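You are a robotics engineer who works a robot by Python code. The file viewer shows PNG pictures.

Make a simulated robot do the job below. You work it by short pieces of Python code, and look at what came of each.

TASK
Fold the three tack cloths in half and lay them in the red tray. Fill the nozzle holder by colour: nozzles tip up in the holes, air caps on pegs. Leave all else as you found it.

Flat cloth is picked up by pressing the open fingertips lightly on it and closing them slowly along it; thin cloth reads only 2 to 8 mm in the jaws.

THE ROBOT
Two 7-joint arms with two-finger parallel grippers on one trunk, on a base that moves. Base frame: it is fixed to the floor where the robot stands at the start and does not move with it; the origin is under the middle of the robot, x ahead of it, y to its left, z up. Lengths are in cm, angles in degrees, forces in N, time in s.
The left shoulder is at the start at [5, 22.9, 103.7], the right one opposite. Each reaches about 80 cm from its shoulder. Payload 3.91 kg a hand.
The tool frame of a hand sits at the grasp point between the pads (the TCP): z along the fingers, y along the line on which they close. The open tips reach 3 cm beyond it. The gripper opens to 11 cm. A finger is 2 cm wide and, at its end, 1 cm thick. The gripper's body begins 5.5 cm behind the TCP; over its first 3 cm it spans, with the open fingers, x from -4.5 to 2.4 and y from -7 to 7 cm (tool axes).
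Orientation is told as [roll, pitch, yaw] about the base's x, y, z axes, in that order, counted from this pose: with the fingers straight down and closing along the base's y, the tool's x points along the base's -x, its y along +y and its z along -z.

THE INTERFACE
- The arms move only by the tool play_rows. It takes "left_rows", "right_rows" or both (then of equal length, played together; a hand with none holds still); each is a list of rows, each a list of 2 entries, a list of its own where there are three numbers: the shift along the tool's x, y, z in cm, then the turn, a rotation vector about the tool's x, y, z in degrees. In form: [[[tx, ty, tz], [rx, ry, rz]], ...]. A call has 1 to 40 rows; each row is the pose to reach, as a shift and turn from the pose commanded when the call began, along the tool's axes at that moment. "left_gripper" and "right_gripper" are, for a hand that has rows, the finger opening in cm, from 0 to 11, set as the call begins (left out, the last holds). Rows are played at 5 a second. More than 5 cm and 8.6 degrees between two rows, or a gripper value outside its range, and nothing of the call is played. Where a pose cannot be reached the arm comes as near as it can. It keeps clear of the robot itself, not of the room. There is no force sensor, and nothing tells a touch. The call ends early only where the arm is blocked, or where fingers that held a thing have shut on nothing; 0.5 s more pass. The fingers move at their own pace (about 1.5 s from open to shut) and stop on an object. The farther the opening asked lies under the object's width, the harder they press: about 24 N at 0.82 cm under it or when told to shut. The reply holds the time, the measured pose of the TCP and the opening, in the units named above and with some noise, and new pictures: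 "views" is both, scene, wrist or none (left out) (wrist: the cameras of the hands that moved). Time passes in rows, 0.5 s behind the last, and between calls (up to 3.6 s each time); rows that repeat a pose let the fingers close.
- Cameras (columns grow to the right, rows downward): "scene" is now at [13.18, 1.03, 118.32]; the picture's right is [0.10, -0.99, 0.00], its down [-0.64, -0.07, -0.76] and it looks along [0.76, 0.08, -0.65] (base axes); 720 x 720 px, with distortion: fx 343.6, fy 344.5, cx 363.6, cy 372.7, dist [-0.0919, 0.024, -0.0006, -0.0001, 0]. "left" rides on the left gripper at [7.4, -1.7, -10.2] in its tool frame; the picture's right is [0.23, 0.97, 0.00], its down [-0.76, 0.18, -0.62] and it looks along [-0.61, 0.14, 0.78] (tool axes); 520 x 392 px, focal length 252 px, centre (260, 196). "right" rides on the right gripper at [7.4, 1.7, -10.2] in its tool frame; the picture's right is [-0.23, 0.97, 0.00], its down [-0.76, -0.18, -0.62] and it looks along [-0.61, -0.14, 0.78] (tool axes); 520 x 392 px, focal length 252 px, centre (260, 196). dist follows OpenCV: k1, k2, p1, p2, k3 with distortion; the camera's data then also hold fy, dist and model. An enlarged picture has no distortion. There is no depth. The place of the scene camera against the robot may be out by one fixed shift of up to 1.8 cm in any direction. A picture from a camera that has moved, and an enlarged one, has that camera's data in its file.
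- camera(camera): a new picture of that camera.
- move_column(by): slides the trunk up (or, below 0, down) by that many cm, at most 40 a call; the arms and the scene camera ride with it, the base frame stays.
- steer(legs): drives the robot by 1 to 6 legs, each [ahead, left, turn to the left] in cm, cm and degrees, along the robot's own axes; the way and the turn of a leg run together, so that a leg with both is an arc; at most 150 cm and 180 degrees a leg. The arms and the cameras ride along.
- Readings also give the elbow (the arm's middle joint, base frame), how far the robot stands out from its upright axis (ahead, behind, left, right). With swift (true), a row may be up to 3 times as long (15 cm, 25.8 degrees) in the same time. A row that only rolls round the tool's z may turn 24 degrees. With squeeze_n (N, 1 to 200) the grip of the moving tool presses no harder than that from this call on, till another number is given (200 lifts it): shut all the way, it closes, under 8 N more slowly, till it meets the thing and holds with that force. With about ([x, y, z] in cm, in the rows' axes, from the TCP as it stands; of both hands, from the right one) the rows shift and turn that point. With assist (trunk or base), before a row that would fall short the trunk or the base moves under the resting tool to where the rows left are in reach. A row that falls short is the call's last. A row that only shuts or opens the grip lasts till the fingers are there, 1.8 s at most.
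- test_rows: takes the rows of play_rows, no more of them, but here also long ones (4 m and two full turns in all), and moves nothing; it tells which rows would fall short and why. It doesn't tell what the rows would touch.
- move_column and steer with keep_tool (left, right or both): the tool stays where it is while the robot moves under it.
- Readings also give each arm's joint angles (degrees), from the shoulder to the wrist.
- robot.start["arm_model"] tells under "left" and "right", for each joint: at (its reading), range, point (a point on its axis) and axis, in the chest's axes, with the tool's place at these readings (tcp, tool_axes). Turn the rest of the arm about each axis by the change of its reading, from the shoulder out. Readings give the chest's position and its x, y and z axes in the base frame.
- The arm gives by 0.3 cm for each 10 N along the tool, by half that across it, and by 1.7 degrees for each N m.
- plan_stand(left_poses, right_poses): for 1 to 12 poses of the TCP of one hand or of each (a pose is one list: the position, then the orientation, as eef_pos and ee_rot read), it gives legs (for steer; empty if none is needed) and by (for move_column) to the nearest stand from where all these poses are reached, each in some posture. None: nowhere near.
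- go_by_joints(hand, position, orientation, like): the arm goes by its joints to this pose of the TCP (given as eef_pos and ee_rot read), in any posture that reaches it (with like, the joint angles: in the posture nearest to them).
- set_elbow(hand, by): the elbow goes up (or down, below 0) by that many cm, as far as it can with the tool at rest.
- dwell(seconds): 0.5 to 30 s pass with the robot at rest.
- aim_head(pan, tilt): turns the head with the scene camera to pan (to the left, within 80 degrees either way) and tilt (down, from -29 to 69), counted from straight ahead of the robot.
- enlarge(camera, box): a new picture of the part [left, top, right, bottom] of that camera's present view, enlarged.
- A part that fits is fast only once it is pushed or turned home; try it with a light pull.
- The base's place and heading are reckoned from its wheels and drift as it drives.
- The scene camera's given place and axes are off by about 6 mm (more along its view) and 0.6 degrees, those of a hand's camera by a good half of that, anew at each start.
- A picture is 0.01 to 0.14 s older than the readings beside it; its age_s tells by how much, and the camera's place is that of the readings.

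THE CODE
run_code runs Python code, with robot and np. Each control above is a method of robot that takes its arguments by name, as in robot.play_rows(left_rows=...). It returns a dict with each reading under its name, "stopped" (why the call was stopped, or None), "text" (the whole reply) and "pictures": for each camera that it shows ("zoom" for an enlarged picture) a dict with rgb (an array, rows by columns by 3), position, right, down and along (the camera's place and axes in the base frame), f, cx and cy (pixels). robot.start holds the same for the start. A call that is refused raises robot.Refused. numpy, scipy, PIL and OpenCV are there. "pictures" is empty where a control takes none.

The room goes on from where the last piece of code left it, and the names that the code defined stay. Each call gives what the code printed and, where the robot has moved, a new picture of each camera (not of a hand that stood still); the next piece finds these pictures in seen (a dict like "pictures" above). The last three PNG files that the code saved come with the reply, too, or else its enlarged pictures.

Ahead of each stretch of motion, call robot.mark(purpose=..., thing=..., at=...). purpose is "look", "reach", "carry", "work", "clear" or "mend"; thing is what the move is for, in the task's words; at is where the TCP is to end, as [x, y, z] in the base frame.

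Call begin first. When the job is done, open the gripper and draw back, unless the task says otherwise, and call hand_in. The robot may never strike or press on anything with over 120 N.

Request:
begin()

```text
The code runs in /workdir/runs/start0.
time_s: 0.0
left_eef_pos: [30.05, 33.16, 104.96]
left_ee_rot: [0.2, -0.4, 0.0]
left_opening: 10.99
left_joint angles: [162.2, 73.4, -127.3, 120.6, 122.1, -108.9, 46.1]
left_elbow: [9.32, 52.2, 113.1]
right_eef_pos: [41.3, -2.07, 104.0]
right_ee_rot: [-0.2, 0.2, 0.3]
right_opening: 10.99
right_joint angles: [119.7, 16.9, -92.2, 89.4, -61.5, 96.9, -106.6]
right_elbow: [31.31, -30.0, 118.61]
trunk travel left (down, up): [-25.7, 24.6]
robot x, y, heading: [0.22, -0.02, -0.2]
stands out: [46.0, 30.0, 59.0, 36.0]
chest position: [-0.01, -0.01, 103.64]
chest axes: [[1.0, 0.0, 0.0], [0.0, 1.0, 0.0], [0.0, 0.0, 1.0]]
head pan, tilt: [5.8, 40.3]
at 0 s; pictures: scene, right, left
```

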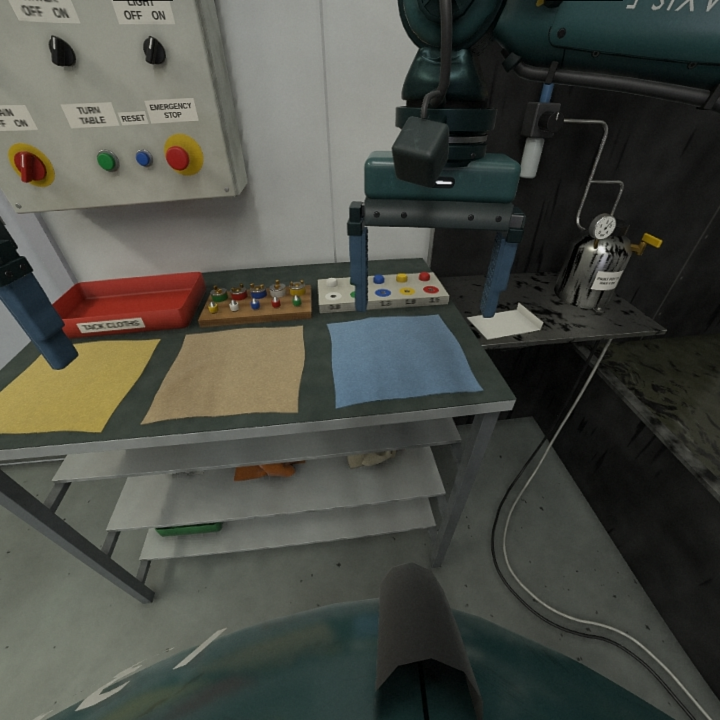

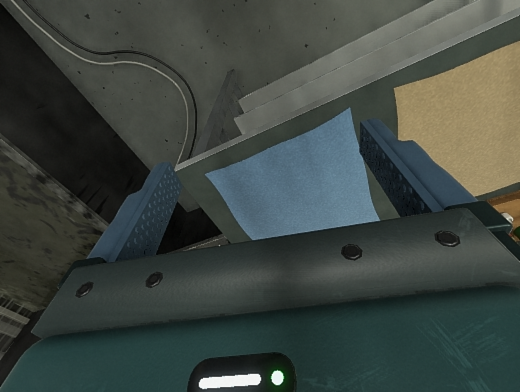

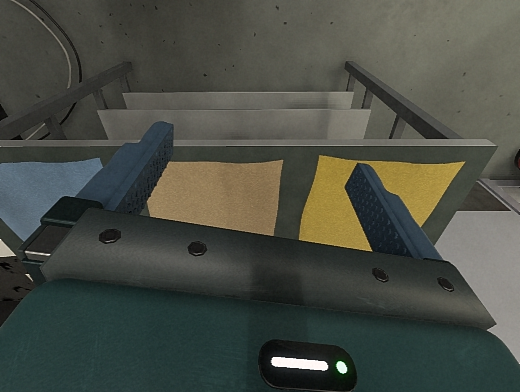

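```python
import numpy as np, json
from PIL import Image
s=robot.start
print(s.keys())
for k,v in s['pictures'].items():
    print(k,{a:(b if a!='rgb' else b.shape) for a,b in v.items()})
print(s['arm_model'])
r=robot.enlarge(camera='scene',box=[190,240,330,340])
z=r['pictures']['zoom'];print({a:(b if a!='rgb' else b.shape) for a,b in z.items()})
Image.fromarray(z['rgb']).save('a.png')
r=robot.enlarge(camera='scene',box=[310,240,460,340])
Image.fromarray(r['pictures']['zoom']['rgb']).save('b.png')
r=robot.enlarge(camera='scene',box=[0,220,260,480])
Image.fromarray(r['pictures']['zoom']['rgb']).save('c.png')
```

```text
dict_keys(['stopped', 'text', 'time_s', 'left_eef_pos', 'left_ee_rot', 'left_opening', 'left_joint angles', 'left_elbow', 'right_eef_pos', 'right_ee_rot', 'right_opening', 'right_joint angles', 'right_elbow', 'trunk travel left (down, up)', 'robot x, y, heading', 'stands out', 'chest position', 'chest axes', 'head pan, tilt', 'pictures', 'arm_model'])
scene {'position': array([ 13.18,   1.03, 118.32]), 'right': array([ 0.1006, -0.9949,  0.    ]), 'down': array([-0.6438, -0.0651, -0.7625]), 'along': array([ 0.7586,  0.0767, -0.647 ]), 'f': 343.6, 'cx': 363.6, 'cy': 372.7, 'fy': 344.5, 'dist': array([-0.0919,  0.024 , -0.0006, -0.0001,  0.    ]), 'model': 'radial', 'age_s': 0.022, 'rgb': (720, 720, 3)}
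right {'position': array([ 33.96,  -0.36, 114.23]), 'right': array([ 0.2228,  0.9749, -0.0049]), 'down': array([ 0.7649, -0.1716,  0.6209]), 'along': array([ 0.6043, -0.1421, -0.784 ]), 'f': 251.6, 'cx': 260.0, 'cy': 196.0, 'age_s': 0.044, 'rgb': (392, 520, 3)}
left {'position': array([ 22.52,  31.44, 115.13]), 'right': array([-2.268e-01,  9.740e-01,  8.000e-04]), 'down': array([0.7581, 0.176 , 0.6279]), 'along': array([ 0.6114,  0.1431, -0.7782]), 'f': 251.6, 'cx': 260.0, 'cy': 196.0, 'age_s': 0.027, 'rgb': (392, 520, 3)}
{'left': {'at': [162.16, 73.44, -127.32, 120.59, 122.11, -108.92, 46.12], 'range': [[-66.0, 170.0], [-23.0, 147.0], [-147.0, 147.0], [2.0, 144.0], [-164.0, 164.0], [-115.0, 115.0], [-172.0, 172.0]], 'point': [[5.0, 16.46, 0.0], [5.0, 22.9, 0.0], [5.81, 31.81, 2.52], [9.33, 52.16, 9.49], [16.58, 47.03, 13.64], [29.91, 33.09, 20.31], [29.94, 33.11, 14.81]], 'axis': [[0.0, -1.0, 0.0], [-0.9519, 0.0, 0.3063], [-0.0873, -0.9585, -0.2713], [0.579, 0.1728, -0.7968], [-0.6534, 0.6829, -0.3267], [-0.7208, -0.6931, -0.0071], [-0.0069, -0.003, 1.0]], 'slides': [False, False, False, False, False, False, False], 'tcp': [30.04, 33.15, 1.31], 'tool_axes': [[-1.0, 0.0001, -0.0069], [0.0001, 1.0, 0.003], [0.0069, 0.003, -1.0]]}, 'right': {'at': [119.69, 16.87, -92.18, 89.38, -61.47, 96.87, -106.64], 'range': [[-66.0, 170.0], [-23.0, 147.0], [-147.0, 147.0], [2.0, 144.0], [-164.0, 164.0], [-115.0, 115.0], [-172.0, 172.0]], 'point': [[5.0, -16.46, 0.0], [5.0, -22.9, 0.0], [12.73, -25.6, 4.41], [31.31, -29.99, 14.92], [35.65, -21.44, 16.97], [41.36, -2.0, 19.33], [41.35, -2.01, 13.83]], 'axis': [[0.0, -1.0, 0.0], [0.4954, 0.0, -0.8687], [0.8313, -0.2903, 0.474], [-0.4854, 0.0364, 0.8735], [0.2798, 0.9531, 0.1157], [-0.9596, 0.2815, 0.0019], [-0.0029, -0.0033, -1.0]], 'slides':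 [False, False, False, False, False, False, False], 'tcp': [41.31, -2.06, 0.33], 'tool_axes': [[-1.0, -0.005, 0.0029], [-0.005, 1.0, -0.0033], [-0.0029, -0.0033, -1.0]]}}
{'position': array([ 13.18,   1.03, 118.32]), 'right': array([ 0.1006, -0.9949,  0.    ]), 'down': array([-0.6438, -0.0651, -0.7625]), 'along': array([ 0.7586,  0.0767, -0.647 ]), 'f': 1692.5, 'cx': 885.6, 'cy': 777.8, 'age_s': 0.022, 'rgb': (720, 720, 3)}
at 0 s; pictures: a.png, b.png, c.png
```

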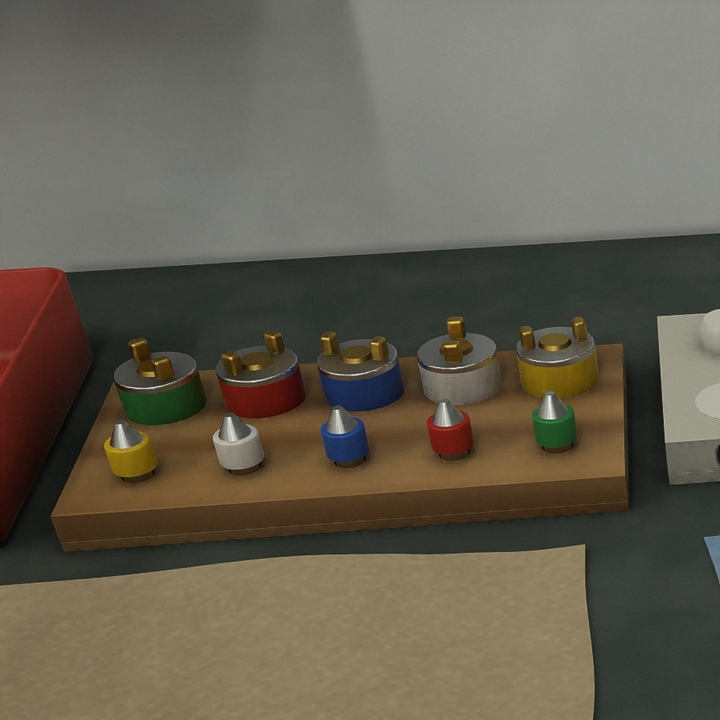

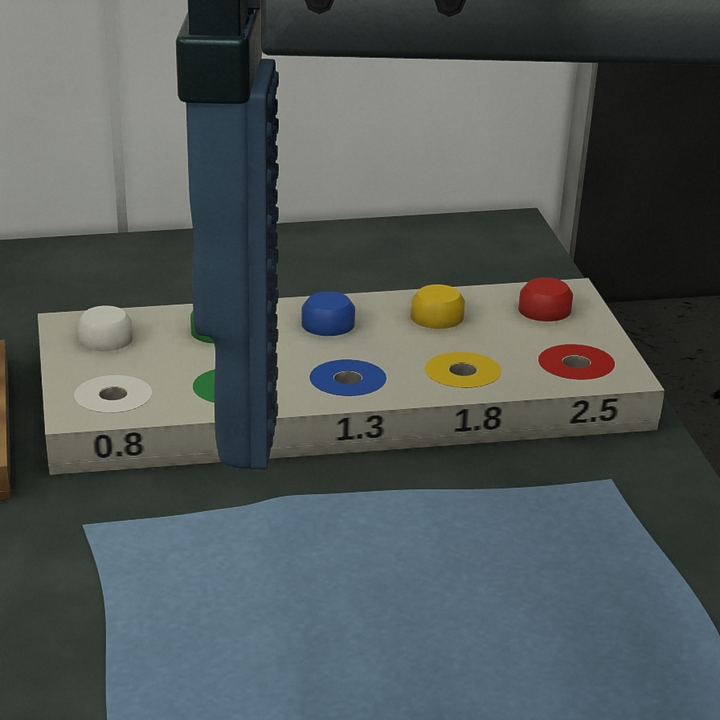

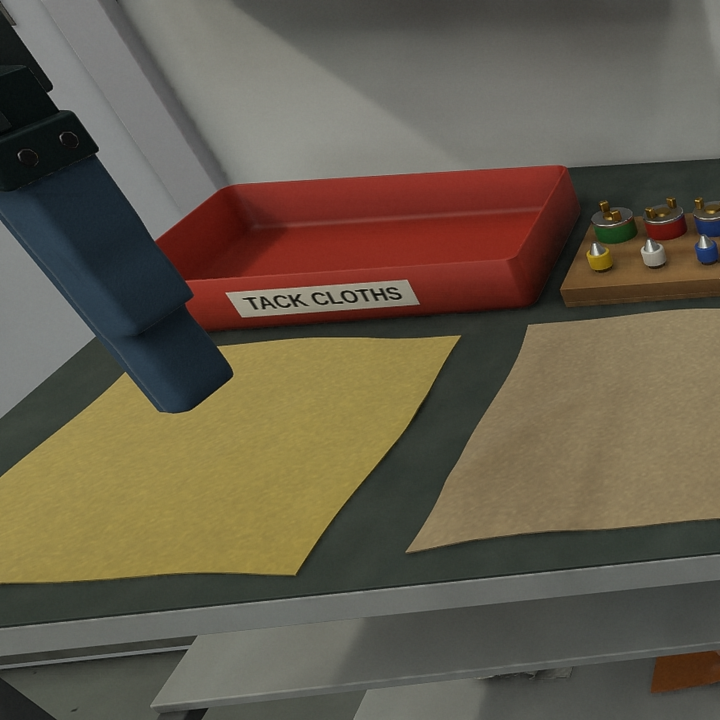

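```python
import cv2
from scipy.spatial.transform import Rotation as Rot
def ray(p,u,v):
    fx=p['f'];fy=p.get('fy',fx)
    if 'dist' in p and p['dist'] is not None:
        K=np.array([[fx,0,p['cx']],[0,fy,p['cy']],[0,0,1]])
        xy=cv2.undistortPointsIter(np.array([[[u,v]]],float),K,np.array(p['dist'],float),None,None,(3,100,1e-9))[0,0]
    else: xy=[(u-p['cx'])/fx,(v-p['cy'])/fy]
    d=xy[0]*np.array(p['right'])+xy[1]*np.array(p['down'])+np.array(p['along'])
    return np.array(p['position'],float),d/np.linalg.norm(d)
def onz(p,u,v,z):
    o,d=ray(p,u,v);return o+d*(z-o[2])/d[2]
def tri(obs):
    A=np.zeros((3,3));b=np.zeros(3);rs=[]
    for p,u,v in obs:
        o,d=ray(p,u,v);M=np.eye(3)-np.outer(d,d);A+=M;b+=M@o;rs.append((o,M))
    x=np.linalg.solve(A,b)
    return x,[round(float(np.linalg.norm(M@(x-o))),2) for o,M in rs]
def proj(p,X):
    X=np.array(X,float)-p['position']
    c=np.array([X@p['right'],X@p['down'],X@p['along']]);x,y=c[0]/c[2],c[1]/c[2]
    if 'dist' in p and p['dist'] is not None:
        k1,k2,p1,p2,k3=p['dist'];r2=x*x+y*y;q=1+k1*r2+k2*r2**2+k3*r2**3
        x,y=x*q+2*p1*x*y+p2*(r2+2*x*x),y*q+p1*(r2+2*y*y)+2*p2*x*y
    return np.array([p['f']*x+p['cx'],p.get('fy',p['f'])*y+p['cy']])
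np.set_printoptions(precision=2,suppress=True,linewidth=150)
P0=s['pictures'];S,L,R=P0['scene'],P0['left'],P0['right']
print('blue near right',tri([(S,483,391),(R,205,174)]))
print('blue near left',tri([(S,335,408),(R,350,107),(L,100,158)]))
print('tan near right',tri([(S,297,413),(R,394,87)]))
print('tan near left',tri([(S,141,424),(L,283,160)]))
print('yel near right',tri([(S,102,432),(L,320,155)]))
print('table corner',tri([(S,515,401),(R,176,166)]))
def up(p,name,k=2,box=None):
    im=Image.fromarray(p['rgb'])
    if box: im=im.crop(box)
    im.resize((im.width*k,im.height*k),Image.BICUBIC).save(name)
up(S,'a.png',2,(0,220,560,500));up(L,'b.png');up(R,'c.png')
```

```text
blue near right (array([ 52.28, -13.16,  82.88]), [0.05, 0.05])
blue near left (array([49.7 ,  9.58, 78.23]), [0.97, 0.91, 0.54])
tan near right (array([46.15, 13.88, 81.57]), [0.25, 0.25])
tan near left (array([44.1 , 40.35, 77.4 ]), [0.56, 0.56])
yel near right (array([41.96, 46.36, 77.02]), [0.62, 0.62])
table corner (array([ 49.88, -16.97,  83.33]), [0.42, 0.42])
at 0 s; pictures: a.png, b.png, c.png
```

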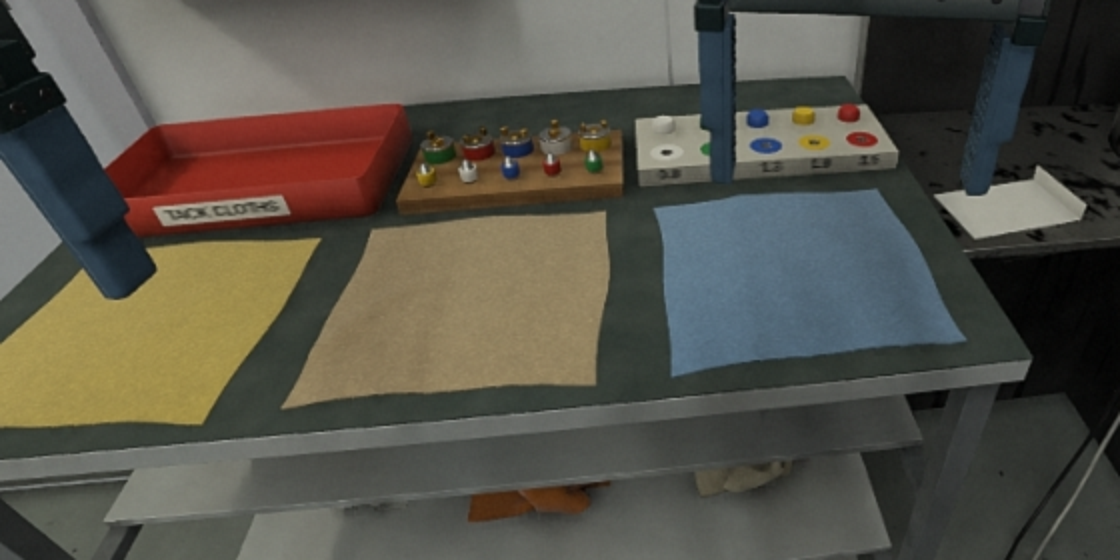

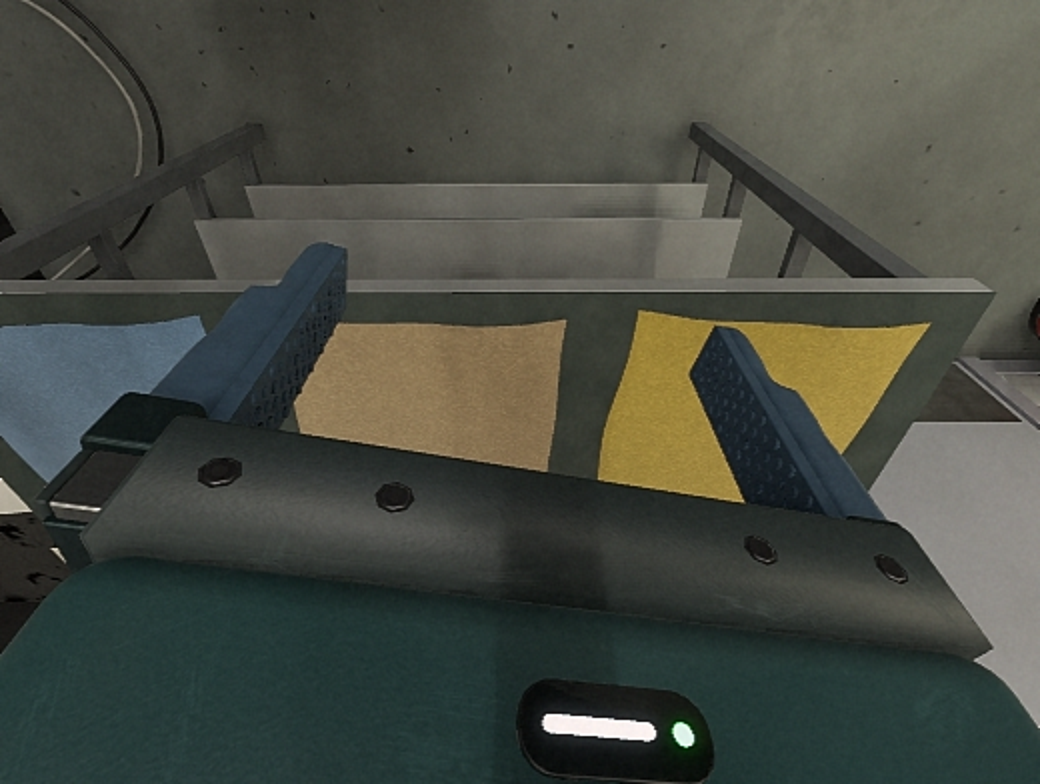

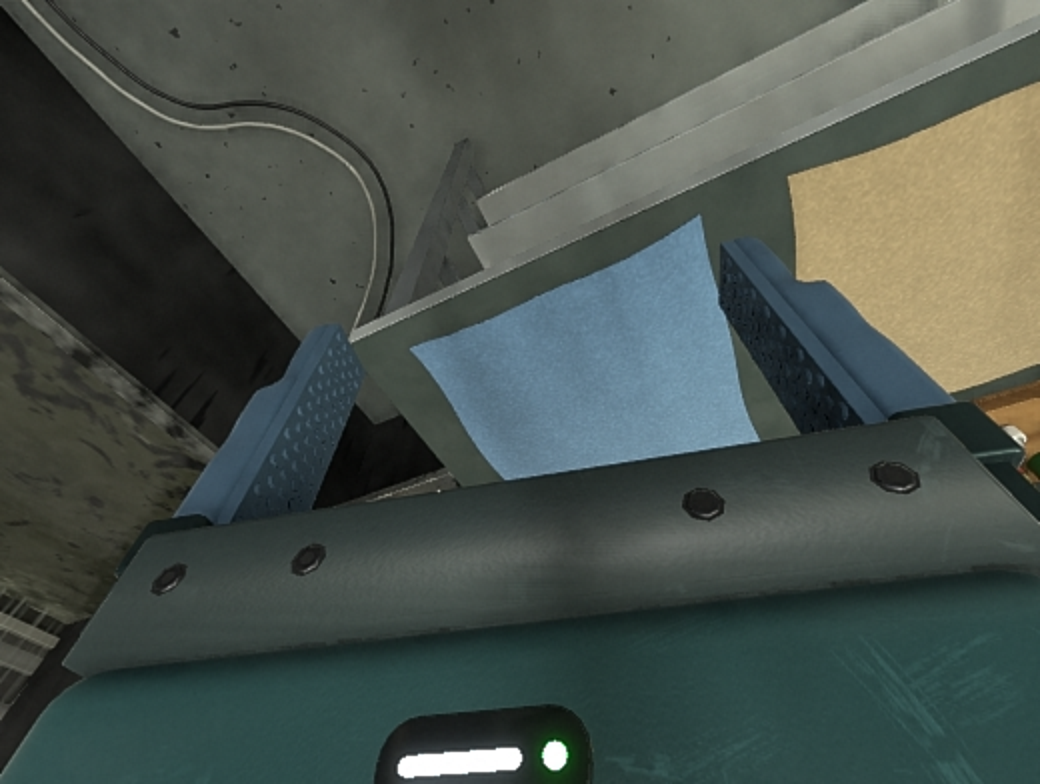

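```python
from scipy.optimize import least_squares
print('L-R',tri([(R,350,107.3),(L,100,158)]))
def zoom(cam,box,name=None):
    z=robot.enlarge(camera=cam,box=[int(b) for b in box])['pictures']['zoom']
    if name: Image.fromarray(z['rgb']).save(name)
    return z
obs={'bnr':[('S',483,390.5),('R',205.3,174)],
'bnl':[('S',336,408),('R',350,107.3),('L',100,158)],
'tnr':[('S',298,412.3),('R',394,88)],
'tnl':[('S',141,424),('L',283.3,160)],
'ynr':[('S',101.3,432),('L',319.3,155)],
'tab':[('S',515,400.5),('R',176,169)]}
def pert(p,sh,rv):
    q=dict(p);Rm=Rot.from_rotvec(np.radians(rv)).as_matrix()
    q['position']=p['position']+sh
    for k in('right','down','along'): q[k]=Rm@p[k]
    return q
names=list(obs)
def res(x):
    cams={'S':pert(S,x[0:3],x[3:6]),'L':pert(L,x[6:9],x[9:12]),'R':pert(R,x[12:15],x[15:18])}
    r=list(x[0:3]/1.1)+list(x[3:6]/.5)+list(x[6:9]/.35)+list(x[9:12]/.35)+list(x[12:15]/.35)+list(x[15:18]/.35)
    for i,n in enumerate(names):
        X=[x[19+2*i],x[20+2*i],x[18]]
        for c,u,v in obs[n]: r+=list((proj(cams[c],X)-[u,v])/.7)
    return np.array(r)
x0=np.r_[np.zeros(18),80,np.concatenate([onz(S,*obs[n][0][1:],80)[:2] for n in names])]
o=least_squares(res,x0);x=o.x
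print(x[:18],x[18],o.cost);print(x[19:].reshape(-1,2))
print(np.sqrt(np.diag(np.linalg.inv(o.jac.T@o.jac)))[:19])
S1=pert(S,x[:3],x[3:6]);zt=x[18]
for n,uv in dict(bfl=(327.5,324.5),bfr=(438.5,315),tfr=(303,326),tfl=(186,335),yfr=(160,339),tab_fr=(422,258),tray_fr=(186,326),hold_nl=(319.5,313),hold_nr=(448,304),blk_nl=(200,326),blk_nr=(311,318)).items(): print(n,onz(S1,*uv,zt))
L1=pert(L,x[6:9],x[9:12])
print('ynl',onz(L1,466,161.5,zt),'table nl',onz(L1,496,146,zt))
```

```text
L-R (array([49.67,  9.66, 77.36]), [0.49, 0.49])
[-1.25  0.23 -0.44  0.27  0.26 -0.22 -0.19 -0.16 -0.05 -0.09  0.15 -0.13  0.32  0.13  0.1   0.02 -0.23  0.11] 77.61510994469883 4.285674716869403
[[ 55.95 -14.93]
 [ 49.62   9.61]
 [ 48.17  15.54]
 [ 43.01  40.13]
 [ 40.7   45.78]
 [ 53.9  -19.74]]
[0.52 0.53 0.42 0.33 0.45 0.33 0.29 0.34 0.3  0.32 0.32 0.3  0.3  0.33 0.3  0.33 0.33 0.3  0.75]
bfl [73.96 15.34 77.62]
bfr [80.14 -8.87 77.62]
tfr [72.94 20.53 77.62]
tfl [67.58 45.   77.62]
yfr [65.72 50.08 77.62]
tab_fr [112.94  -6.34  77.62]
tray_fr [70.97 46.79 77.62]
hold_nl [78.57 18.02 77.62]
hold_nr [ 85.44 -11.5   77.62]
blk_nl [71.2  43.52 77.62]
blk_nr [76.29 19.5  77.62]
ynl [36.24 70.84 77.62] table nl [32.6  73.52 77.62]
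at 0 s; pictures: none, as the robot has not moved
```

```python
R1=pert(R,x[12:15],x[15:18])
th=np.radians(12.9);TU=np.array([np.cos(th),np.sin(th),0]);TV=np.array([-np.sin(th),np.cos(th),0])
def T(X): return np.array([X@TU,X@TV,X[2]])
def B(t): return t[0]*TU+t[1]*TV+np.array([0,0,t[2]])
def tt(o): X,r=tri(o);return T(X),r
print('shelf3 L',tt([(S1,140,559),(L1,354,92)]),'R',tt([(S1,436,526),(L1,123,93.5),(R1,238.5,100)]))
print('shelf2 L',tt([(S1,106,530),(L1,370.5,109.5)]),'R',tt([(S1,444,493),(L1,97.5,110.5),(R1,234.5,119)]))
print('feet',T(onz(S1,152,601,0)),T(onz(S1,437,567,0)),T(onz(L1,348,62,0)),T(onz(L1,130,62,0)))
for zz in (55,60,65): print('shelf1',zz,T(onz(S1,52,481,zz)),T(onz(S1,461,441,zz)))
Z=zoom('scene',[30,240,230,360],'a.png')
Z1=pert(Z,x[:3],x[3:6])
Zp=zoom('scene',[0,0,280,280],'b.png')
print('tab far right',T(onz(S1,422,258,zt)), 'far edge',T(onz(S1,210,270,zt)))
for u_ in (85,90,95,100):
    out=[]
    for uv in [(236,193),(18,212),(247,185),(178,157)]:
        o_,d=ray(S1,*uv);out.append(T(o_+d*(u_-o_@TU)/(d@TU)))
    print(u_,out)
o_,d=ray(S1,247,185);print(T(o_+d*(109-o_@TU)/(d@TU)))
```

```text
shelf3 L (array([60.44, 64.64,  6.38]), [0.01, 0.01]) R (array([ 60.55, -31.37,   6.58]), [0.28, 0.53, 0.26])
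shelf2 L (array([59.8 , 63.92, 28.24]), [0.1, 0.1]) R (array([ 60.1 , -30.76,  28.39]), [0.28, 0.21, 0.23])
feet [49.75 60.34  0.  ] [ 49.59 -29.67   0.  ] [50.42 61.69  0.  ] [ 50.54 -27.89   0.  ]
shelf1 55 [57.91 61.5  55.  ] [ 57.91 -29.65  55.  ]
shelf1 60 [54.25 56.5  60.  ] [ 54.25 -27.4   60.  ]
shelf1 65 [50.59 51.49 65.  ] [ 50.59 -25.16  65.  ]
tab far right [108.68 -31.4   77.62] far edge [109.74  30.96  77.62]
85 [array([ 85.  ,  13.85, 102.8 ]), array([ 85.  ,  55.35, 102.37]), array([ 85.  ,  11.5 , 104.08]), array([ 85.  ,  22.78, 109.49])]
90 [array([ 90.  ,  14.89, 101.76]), array([ 90.  ,  59.23, 101.31]), array([ 90.  ,  12.39, 103.14]), array([ 90.  ,  24.44, 108.92])]
95 [array([ 95.  ,  15.94, 100.73]), array([ 95.  ,  63.12, 100.25]), array([ 95.  ,  13.27, 102.2 ]), array([ 95.  ,  26.1 , 108.34])]
100 [array([100.  ,  16.98,  99.7 ]), array([100.  ,  67.  ,  99.19]), array([100.  ,  14.16, 101.25]), array([100.  ,  27.75, 107.77])]
[109.    15.75  99.56]
at 0 s; pictures: a.png, b.png
```

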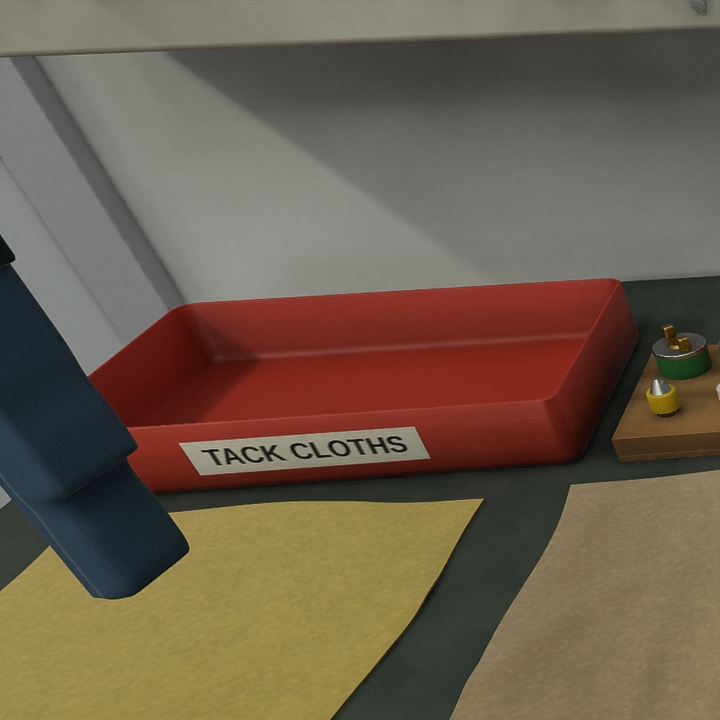

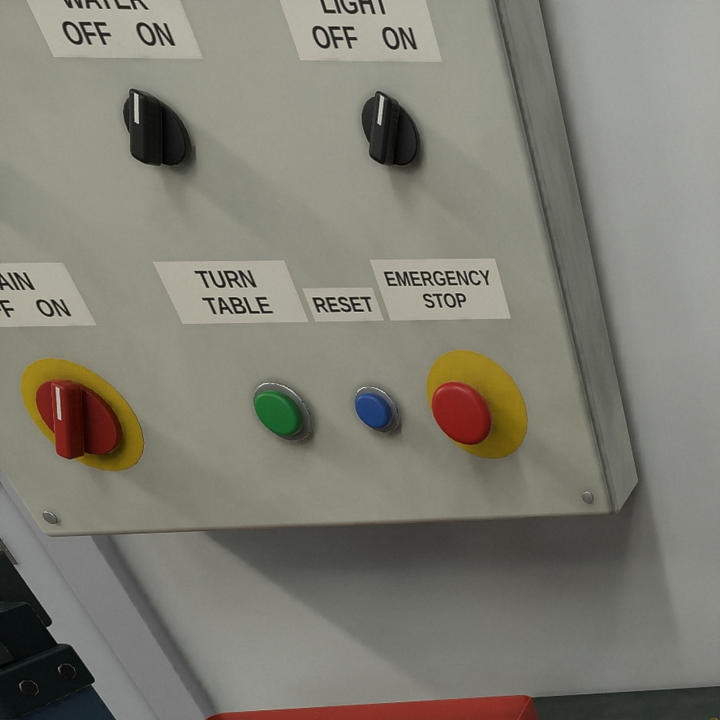

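```python
def onu(p,uu,vv,u_):
    o_,d=ray(p,uu,vv);return T(o_+d*(u_-o_@TU)/(d@TU))
print('tray bottom FR',T(onz(Z1,572,462,zt)),'FL',T(onz(Z1,160,492,zt)),'BR',T(onz(Z1,638,338,zt)))
for h in (4,5,6):
    print(h,[T(onz(Z1,*uv,zt+h)) for uv in [(553,398),(619,279),(180,305),(135,427),(90,376)]])
print('inner floor back',T(onz(Z1,215,362,zt+.4)),T(onz(Z1,587,338,zt+.4)))
R_DOWN=np.diag([-1.,1,-1])
def Rof(rpy): return Rot.from_euler('xyz',rpy,degrees=True).as_matrix()@R_DOWN
def rpyof(Rm): return Rot.from_matrix(Rm@R_DOWN.T).as_euler('xyz',degrees=True)
print(Rof(s['left_ee_rot']),np.array(s['arm_model']['left']['tool_axes']))
RT=np.column_stack([TU,TV,[0,0,1]])
def ori(yaw=0,tilt=0,side=0):
    # yaw about z in table axes; then tilt: fingers lean forward (+u); side: fingers lean toward +v
    return RT@Rot.from_euler('x',side,degrees=True).as_matrix()@Rot.from_euler('y',-tilt,degrees=True).as_matrix()@Rot.from_euler('z',yaw,degrees=True).as_matrix()@R_DOWN
def pose(t,Rm): return [float(a) for a in np.r_[B(t),rpyof(Rm)]]
print(ori(-90,20))
for vc in (48,17,-14):
    lp=[pose([63,vc+9.5,80.5],ori(-90))]
    rp=[pose([63,vc-9.5,80.5],ori(90))]
    r=robot.plan_stand(left_poses=lp,right_poses=rp);print(vc,r['text'])
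lp=[pose([63,57,80.5],ori(-90)),pose([88,55,100],ori(-90,20)),pose([83,55,82],ori(-90,20))]
rp=[pose([63,39,80.5],ori(90)),pose([88,36,100],ori(90,20)),pose([83,36,82],ori(90,20))]
print(robot.plan_stand(left_poses=lp,right_poses=rp)['text'])
```

```text
tray bottom FR [78.88 29.52 77.62] FL [78.81 55.28 77.62] BR [97.09 29.19 77.62]
4 [array([80.47, 29.8 , 81.62]), array([99.35, 29.94, 81.62]), array([99.13, 62.14, 81.62]), array([80.29, 55.32, 81.62]), array([87.97, 62.25, 81.62])]
5 [array([78.58, 28.93, 82.62]), array([96.93, 29.07, 82.62]), array([96.73, 60.38, 82.62]), array([78.4 , 53.75, 82.62]), array([85.88, 60.49, 82.62])]
6 [array([76.69, 28.07, 83.62]), array([94.52, 28.21, 83.62]), array([94.32, 58.63, 83.62]), array([76.52, 52.19, 83.62]), array([83.78, 58.74, 83.62])]
inner floor back [96.6  60.31 78.02] [96.8  32.91 78.02]
[[-1.   -0.    0.01]
 [ 0.    1.    0.  ]
 [-0.01  0.   -1.  ]] [[-1.    0.   -0.01]
 [ 0.    1.    0.  ]
 [ 0.01  0.   -1.  ]]
[[-0.22  0.92  0.33]
 [ 0.97  0.21  0.08]
 [-0.    0.34 -0.94]]
48 legs: [[15.0, 45.0, 0.0]]
by: 0.0
17 legs: [[22.5, 7.5, 0.0]]
by: 0.0
-14 legs: [[15.0, 0.0, 0.0]]
by: 0.0
legs: [[15.0, 45.0, 0.0], [0.0, 0.0, 15.0]]
by: 0.0
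at 0 s; pictures: scene
```

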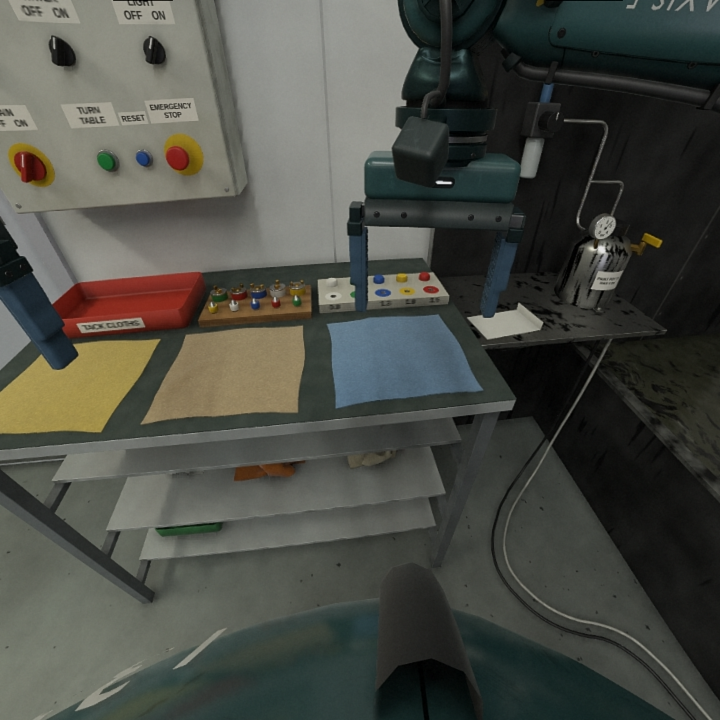

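```python
robot.mark(purpose='look',thing='space left of the table',at=[30.05,33.16,104.96])
r=robot.aim_head(pan=42,tilt=40);print(r['text'])
S_left=r['pictures']['scene'];print({a:b for a,b in S_left.items() if a!='rgb'})
```

```text
time_s: 1.4
left_eef_pos: [30.05, 33.16, 104.96]
left_ee_rot: [0.2, -0.4, 0.0]
left_opening: 10.99
left_joint angles: [162.2, 73.4, -127.3, 120.6, 122.1, -108.9, 46.1]
left_elbow: [9.32, 52.2, 113.1]
right_eef_pos: [41.3, -2.06, 104.01]
right_ee_rot: [-0.2, 0.2, 0.3]
right_opening: 10.99
right_joint angles: [119.7, 16.9, -92.2, 89.4, -61.5, 96.9, -106.6]
right_elbow: [31.31, -30.0, 118.61]
trunk travel left (down, up): [-25.7, 24.6]
robot x, y, heading: [0.22, -0.02, -0.2]
stands out: [46.0, 30.0, 59.0, 36.0]
chest position: [-0.01, -0.01, 103.64]
chest axes: [[1.0, 0.0, 0.0], [0.0, 1.0, 0.0], [0.0, 0.0, 1.0]]
head pan, tilt: [41.9, 39.9]
{'position': array([ 10.62,   6.9 , 118.39]), 'right': array([ 0.67, -0.74,  0.  ]), 'down': array([-0.48, -0.43, -0.77]), 'along': array([ 0.57,  0.51, -0.64]), 'f': 343.6, 'cx': 363.6, 'cy': 372.7, 'fy': 344.5, 'dist': array([-0.09,  0.02, -0.  , -0.  ,  0.  ]), 'model': 'radial', 'age_s': 0.039}
at 1 s; pictures: scene
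```

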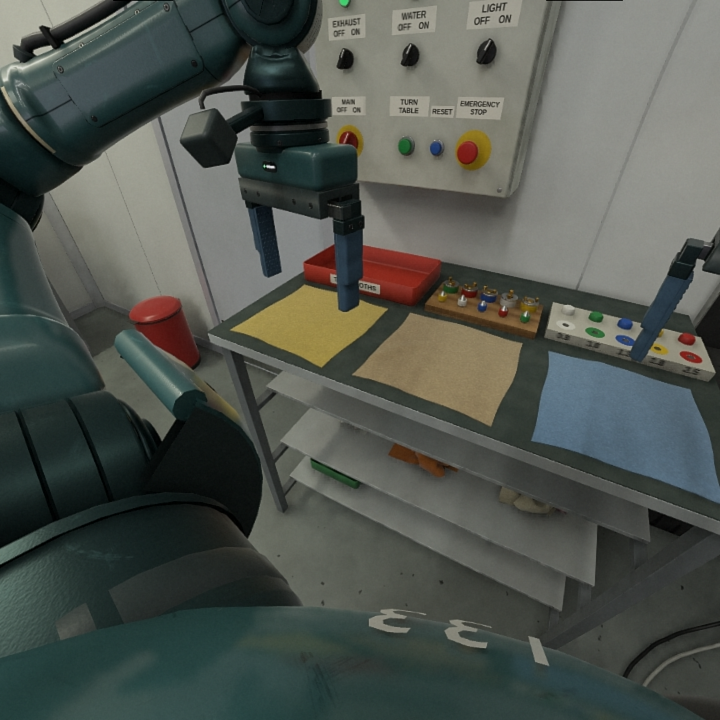

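```python
from scipy.spatial.transform import Slerp
from scipy.interpolate import PchipInterpolator
st={'r':r}
def cur(h,r=None):
    r=r or st['r'];return np.array(r[h+'_eef_pos'],float),Rof(r[h+'_ee_rot'])
cmd={h:cur(h) for h in('left','right')}
def sync():
    for h in cmd: cmd[h]=cur(h)
def dense(p0,R0,wps,k,N=400):
    P=np.array([p0]+[w[0] for w in wps]);Rs=Rot.from_matrix([R0]+[w[1] for w in wps])
    t=np.linspace(0,k[-1],N)
    return PchipInterpolator(k,P)(t),Slerp(k,Rs)(t)
def mk(paths,v=3.5,w=7.0,hold=0,ease=True):
    # paths: {hand:[(pos_base,R),...]} -> rows; v,w: top step per row
    n=len(next(iter(paths.values())));seg=np.zeros(n)
    for h,wps in paths.items():
        pp,RR=cmd[h]
        for i,(p,Rm) in enumerate(wps):
            seg[i]=max(seg[i],np.linalg.norm(p-pp)/v,np.degrees(Rot.from_matrix(RR.T@Rm).magnitude())/w,1e-3);pp,RR=p,Rm
    k=np.r_[0,np.cumsum(seg)]
    D={h:dense(*cmd[h],wps,k) for h,wps in paths.items()}
    c=0
    for h,(P,Rs) in D.items():
        c=np.maximum(c,np.maximum(np.linalg.norm(np.diff(P,axis=0),axis=1)/v,np.degrees((Rs[:-1].inv()*Rs[1:]).magnitude())/w))
    C=np.r_[0,np.cumsum(c+1e-9)]
    m=int(np.ceil(C[-1]+(1.6 if ease else 0)));m=max(m,1)
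    sp=np.ones(m)
    if ease and m>=4: sp[0]=sp[-1]=.4;sp[1]=sp[-2]=.8
    q=np.cumsum(sp)/sp.sum()*C[-1];idx=np.interp(q,C,np.arange(len(C)))
    out={}
    for h,(P,Rs) in D.items():
        p0,R0=cmd[h];rows=[];sl=Slerp(np.arange(len(P)),Rs)
        for i in idx:
            p=np.array([np.interp(i,np.arange(len(P)),P[:,j]) for j in range(3)]);Rm=sl(min(i,len(P)-1)).as_matrix()
            rows.append([[float(a) for a in R0.T@(p-p0)],[float(a) for a in Rot.from_matrix(R0.T@Rm).as_rotvec(degrees=True)]])
        out[h+'_rows']=rows+[rows[-1]]*hold
    return out
def show(r=None):
    r=r or st['r']
    print('t',r['time_s'],'stopped:',r['stopped'])
    for h in('left','right'):
        p,Rm=cur(h,r);print(h,'T',T(p),'err',T(p-cmd[h][0]),'rot',r[h+'_ee_rot'],'rerr',Rot.from_matrix(RT.T@Rm@cmd[h][1].T@RT).as_rotvec(degrees=True),'open',r[h+'_opening'],'j',r[h+'_joint angles'],'elb',T(np.array(r[h+'_elbow'])))
def test(paths,**k):
    rows=mk(paths,**k);t=robot.test_rows(**rows);print(len(next(iter(rows.values()))),'rows:',t['text']);return t
def go(paths,v=3.5,w=7.0,hold=0,ease=True,quiet=False,**kw):
    rows=mk(paths,v,w,hold,ease)
    r=robot.play_rows(**rows,**kw);st['r']=r
    for h,wps in paths.items(): cmd[h]=(np.array(wps[-1][0],float),wps[-1][1])
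    if r['stopped'] or 'short' in r['text']: print(r['text'])
    if not quiet: show(r)
    return r
ready={'left':[(np.array([42,-3.5,97.]),Rof([0,0,-90]))],'right':[(np.array([42,-23.5,97.]),Rof([0,0,-90]))]}
t=test(ready);print(t.keys())
```

```text
15 rows: every row is in reach
dict_keys(['stopped', 'text', 'every row is in reach', 'pictures'])
at 1 s; pictures: scene
```

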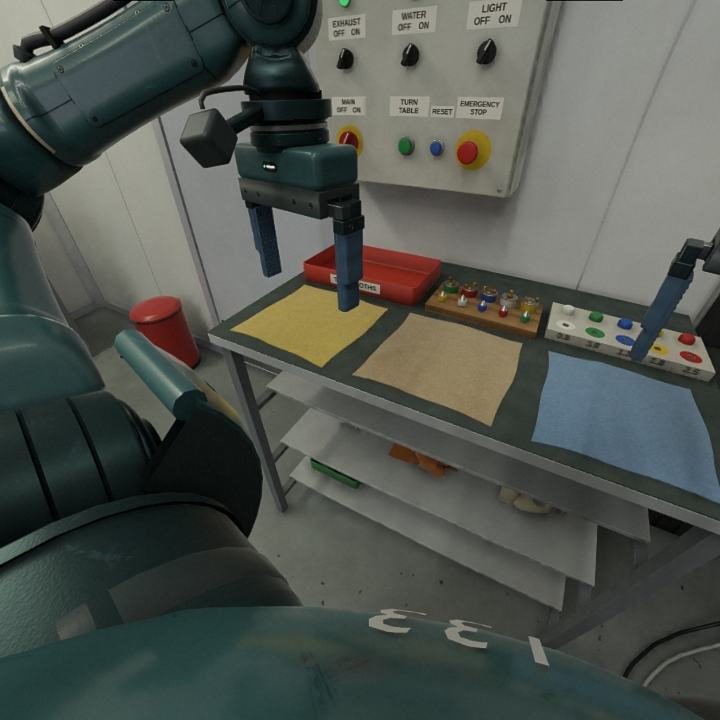

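```python
print('booth edge',T(onz(S1,545,432,0)),T(onz(S1,680,700,0)))
robot.mark(purpose='reach',thing='blue tack cloth',at=[float(a) for a in B([63.3,-14,80.5])])
r=go(ready,left_gripper=4.0,right_gripper=4.0,views='both');print(r['text'])
PA=r['pictures']
```

```text
booth edge [ 97.27 -93.78  -0.  ] [  8.03 -83.24   0.  ]
t 4.9 stopped: None
left T [ 40.1  -12.83  96.97] err [-0.06 -0.04 -0.03] rot [0.2, 0.0, -90.1] rerr [-0.04 -0.19 -0.1 ] open 4.03 j [119.1, 7.2, -102.9, 86.9, 119.2, -83.6, -15.4] elb [ 37.04  17.06 118.31]
right T [ 35.73 -32.32  96.91] err [ 0.03 -0.04 -0.09] rot [-0.2, 0.1, -90.1] rerr [ 0.14  0.17 -0.1 ] open 3.99 j [124.5, 52.0, -110.4, 107.9, -68.0, 91.0, -37.6] elb [ 11.53 -50.05 114.69]
time_s: 4.9
left_eef_pos: [41.95, -3.55, 96.97]
left_ee_rot: [0.2, 0.0, -90.1]
left_opening: 4.03
left_joint angles: [119.1, 7.2, -102.9, 86.9, 119.2, -83.6, -15.4]
left_elbow: [32.3, 24.9, 118.31]
right_eef_pos: [42.04, -23.53, 96.91]
right_ee_rot: [-0.2, 0.1, -90.1]
right_opening: 3.99
right_joint angles: [124.5, 52.0, -110.4, 107.9, -68.0, 91.0, -37.6]
right_elbow: [22.41, -46.21, 114.69]
left joints allow a turn about the tool's z of: [160.0, -210.0]
right joints allow a turn about the tool's z of: [220.0, -130.0]
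trunk travel left (down, up): [-25.7, 24.6]
robot x, y, heading: [0.22, -0.02, -0.2]
stands out: [48.0, 30.0, 31.0, 53.0]
chest position: [-0.01, -0.0, 103.59]
chest axes: [[1.0, 0.0, 0.0001], [0.0, 1.0, -0.0001], [-0.0001, 0.0001, 1.0]]
head pan, tilt: [42.0, 39.9]
at 5 s; pictures: scene, right, left
```

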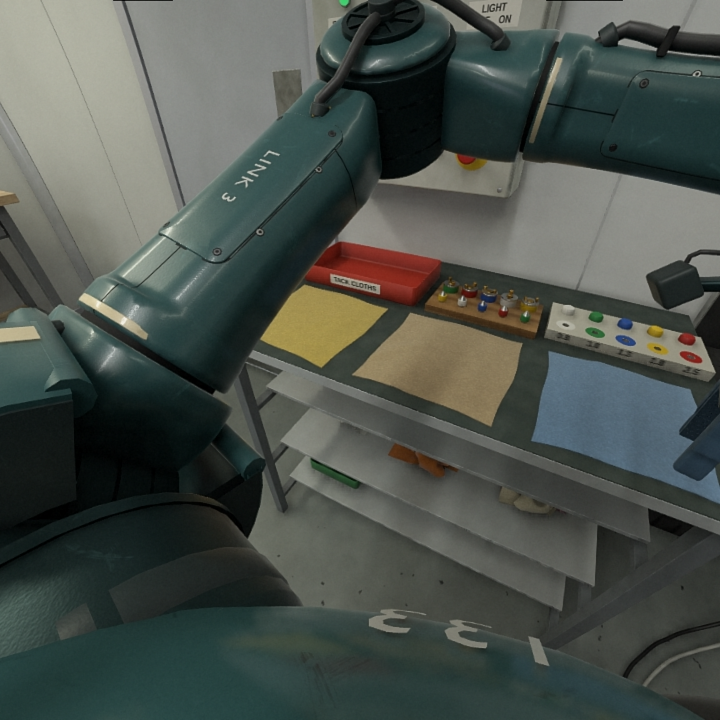

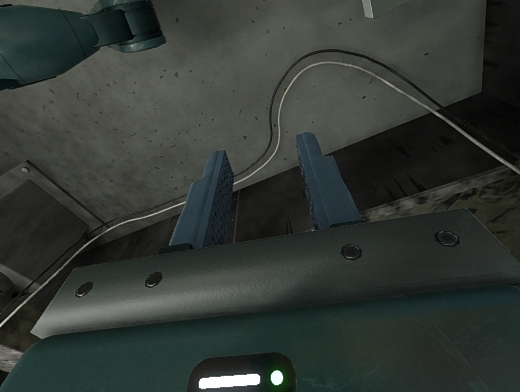

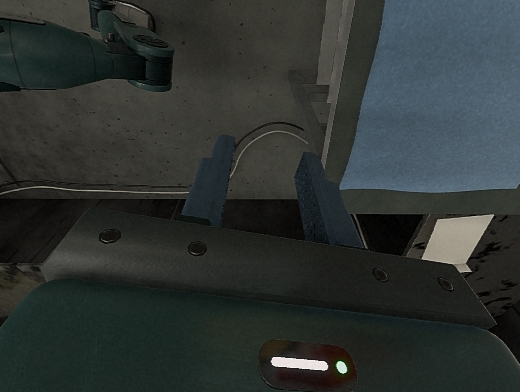

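```python
z=zoom('left',[0,0,200,150],'a.png');z2=zoom('right',[0,0,200,150],'b.png')
LA,RA=PA['left'],PA['right']
print({a:b for a,b in LA.items() if a!='rgb'})
print(tri([(LA,172,88),(RA,165,43)]))
for uv in [(172,88),(172,50),(150,10),(50,20),(50,88)]: print(uv,[onz(LA,*uv,h) for h in (0,10,30)])
print('blue nr',tt([(LA,340.5,190),(R,205.3,174)]),T(onz(LA,340.5,190,zt)))
```

```text
{'position': array([ 40.12,   3.9 , 107.19]), 'right': array([0.97, 0.22, 0.  ]), 'down': array([ 0.17, -0.76,  0.62]), 'along': array([ 0.14, -0.61, -0.78]), 'f': 251.6, 'cx': 260.0, 'cy': 196.0, 'age_s': 0.042}
(array([ 21.93, -19.07,  41.49]), [1.1, 1.1])
(172, 88) [array([ 12.21, -32.87,   0.  ]), array([ 14.82, -29.44,  10.  ]), array([ 20.02, -22.58,  30.  ])]
(172, 50) [array([ 12.05, -19.07,   0.  ]), array([ 14.67, -16.93,  10.  ]), array([ 19.91, -12.64,  30.  ])]
(150, 10) [array([ 4.57, -8.5 ,  0.  ]), array([ 7.88, -7.34, 10.  ]), array([14.52, -5.03, 30.  ])]
(50, 20) [array([-29.55, -19.25,   0.  ]), array([-23.05, -17.09,  10.  ]), array([-10.05, -12.77,  30.  ])]
(50, 88) [array([-35.94, -43.95,  -0.  ]), array([-28.85, -39.49,  10.  ]), array([-14.66, -30.56,  30.  ])]
blue nr (array([ 51.73, -28.03,  76.6 ]), [0.65, 0.65]) [ 51.99 -27.68  77.62]
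at 5 s; pictures: a.png, b.png
```

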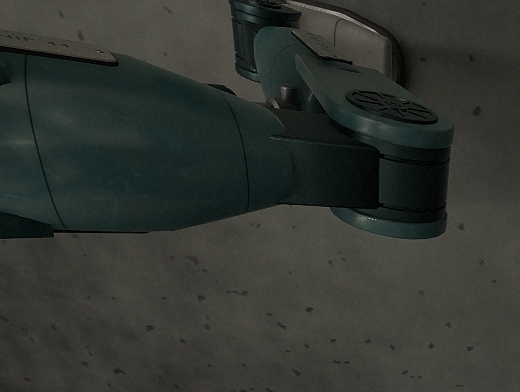

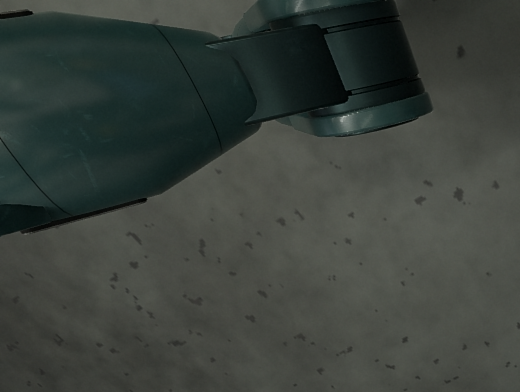

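```python
def drive(u_,v_,head=12.9,**kw):
    x0,y0,h0=st['r']['robot x, y, heading'];d=B([u_,v_,0])[:2]-[x0,y0];ph=head-h0
    a=np.radians(h0+ph/2);Rm=np.array([[np.cos(a),np.sin(a)],[-np.sin(a),np.cos(a)]])
    vv=Rm@d/np.sinc(np.radians(ph/2)/np.pi)
    r=robot.steer(legs=[[float(vv[0]),float(vv[1]),float(ph)]],**kw);st['r']=r;sync()
    x0,y0,h0=r['robot x, y, heading'];print('base T',T(np.array([x0,y0,0])),h0,r['stopped']);show(r);return r
robot.mark(purpose='reach',thing='blue tack cloth',at=[float(a) for a in B([63.5,-14,97])])
r=drive(21.5,-0.8)
r=robot.aim_head(pan=-5,tilt=48);st['r']=r;print(r['text'])
PB={c:robot.camera(camera=c)['pictures'][c] for c in('left','right','scene')}
up(PB['left'],'a.png');up(PB['right'],'b.png')
```

```text
base T [20.69 -0.55  0.  ] 13.5 None
t 6.8 stopped: None
left T [62.71 -3.67 96.99] err [0. 0. 0.] rot [0.0, -0.2, -76.4] rerr [-0.  0. -0.] open 4.03 j [119.1, 7.4, -102.8, 87.0, 119.4, -83.6, -15.3] elb [ 52.73  24.65 118.3 ]
right T [ 63.03 -23.66  96.98] err [0. 0. 0.] rot [0.0, 0.1, -76.4] rerr [-0.  0. -0.] open 3.99 j [124.6, 52.1, -110.3, 108.2, -68.0, 91.0, -37.5] elb [ 43.58 -46.62 114.71]
time_s: 8.3
left_eef_pos: [62.0, 10.44, 97.0]
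left_ee_rot: [0.1, -0.2, -76.4]
left_opening: 4.03
left_joint angles: [119.1, 7.4, -102.8, 87.0, 119.4, -83.6, -15.3]
left_elbow: [46.01, 35.92, 118.31]
right_eef_pos: [66.77, -8.97, 96.99]
right_ee_rot: [0.0, 0.1, -76.4]
right_opening: 3.99
right_joint angles: [124.6, 52.1, -110.3, 108.2, -68.0, 91.0, -37.5]
right_elbow: [52.89, -35.71, 114.71]
trunk travel left (down, up): [-25.6, 24.7]
robot x, y, heading: [20.59, 3.93, 13.9]
stands out: [48.0, 30.0, 31.0, 53.0]
chest position: [20.44, 4.04, 103.59]
chest axes: [[0.9721, 0.2346, 0.0], [-0.2346, 0.9721, 0.0], [0.0, 0.0, 1.0]]
head pan, tilt: [-5.0, 48.1]
at 8 s; pictures: scene, right, left, a.png, b.png
```

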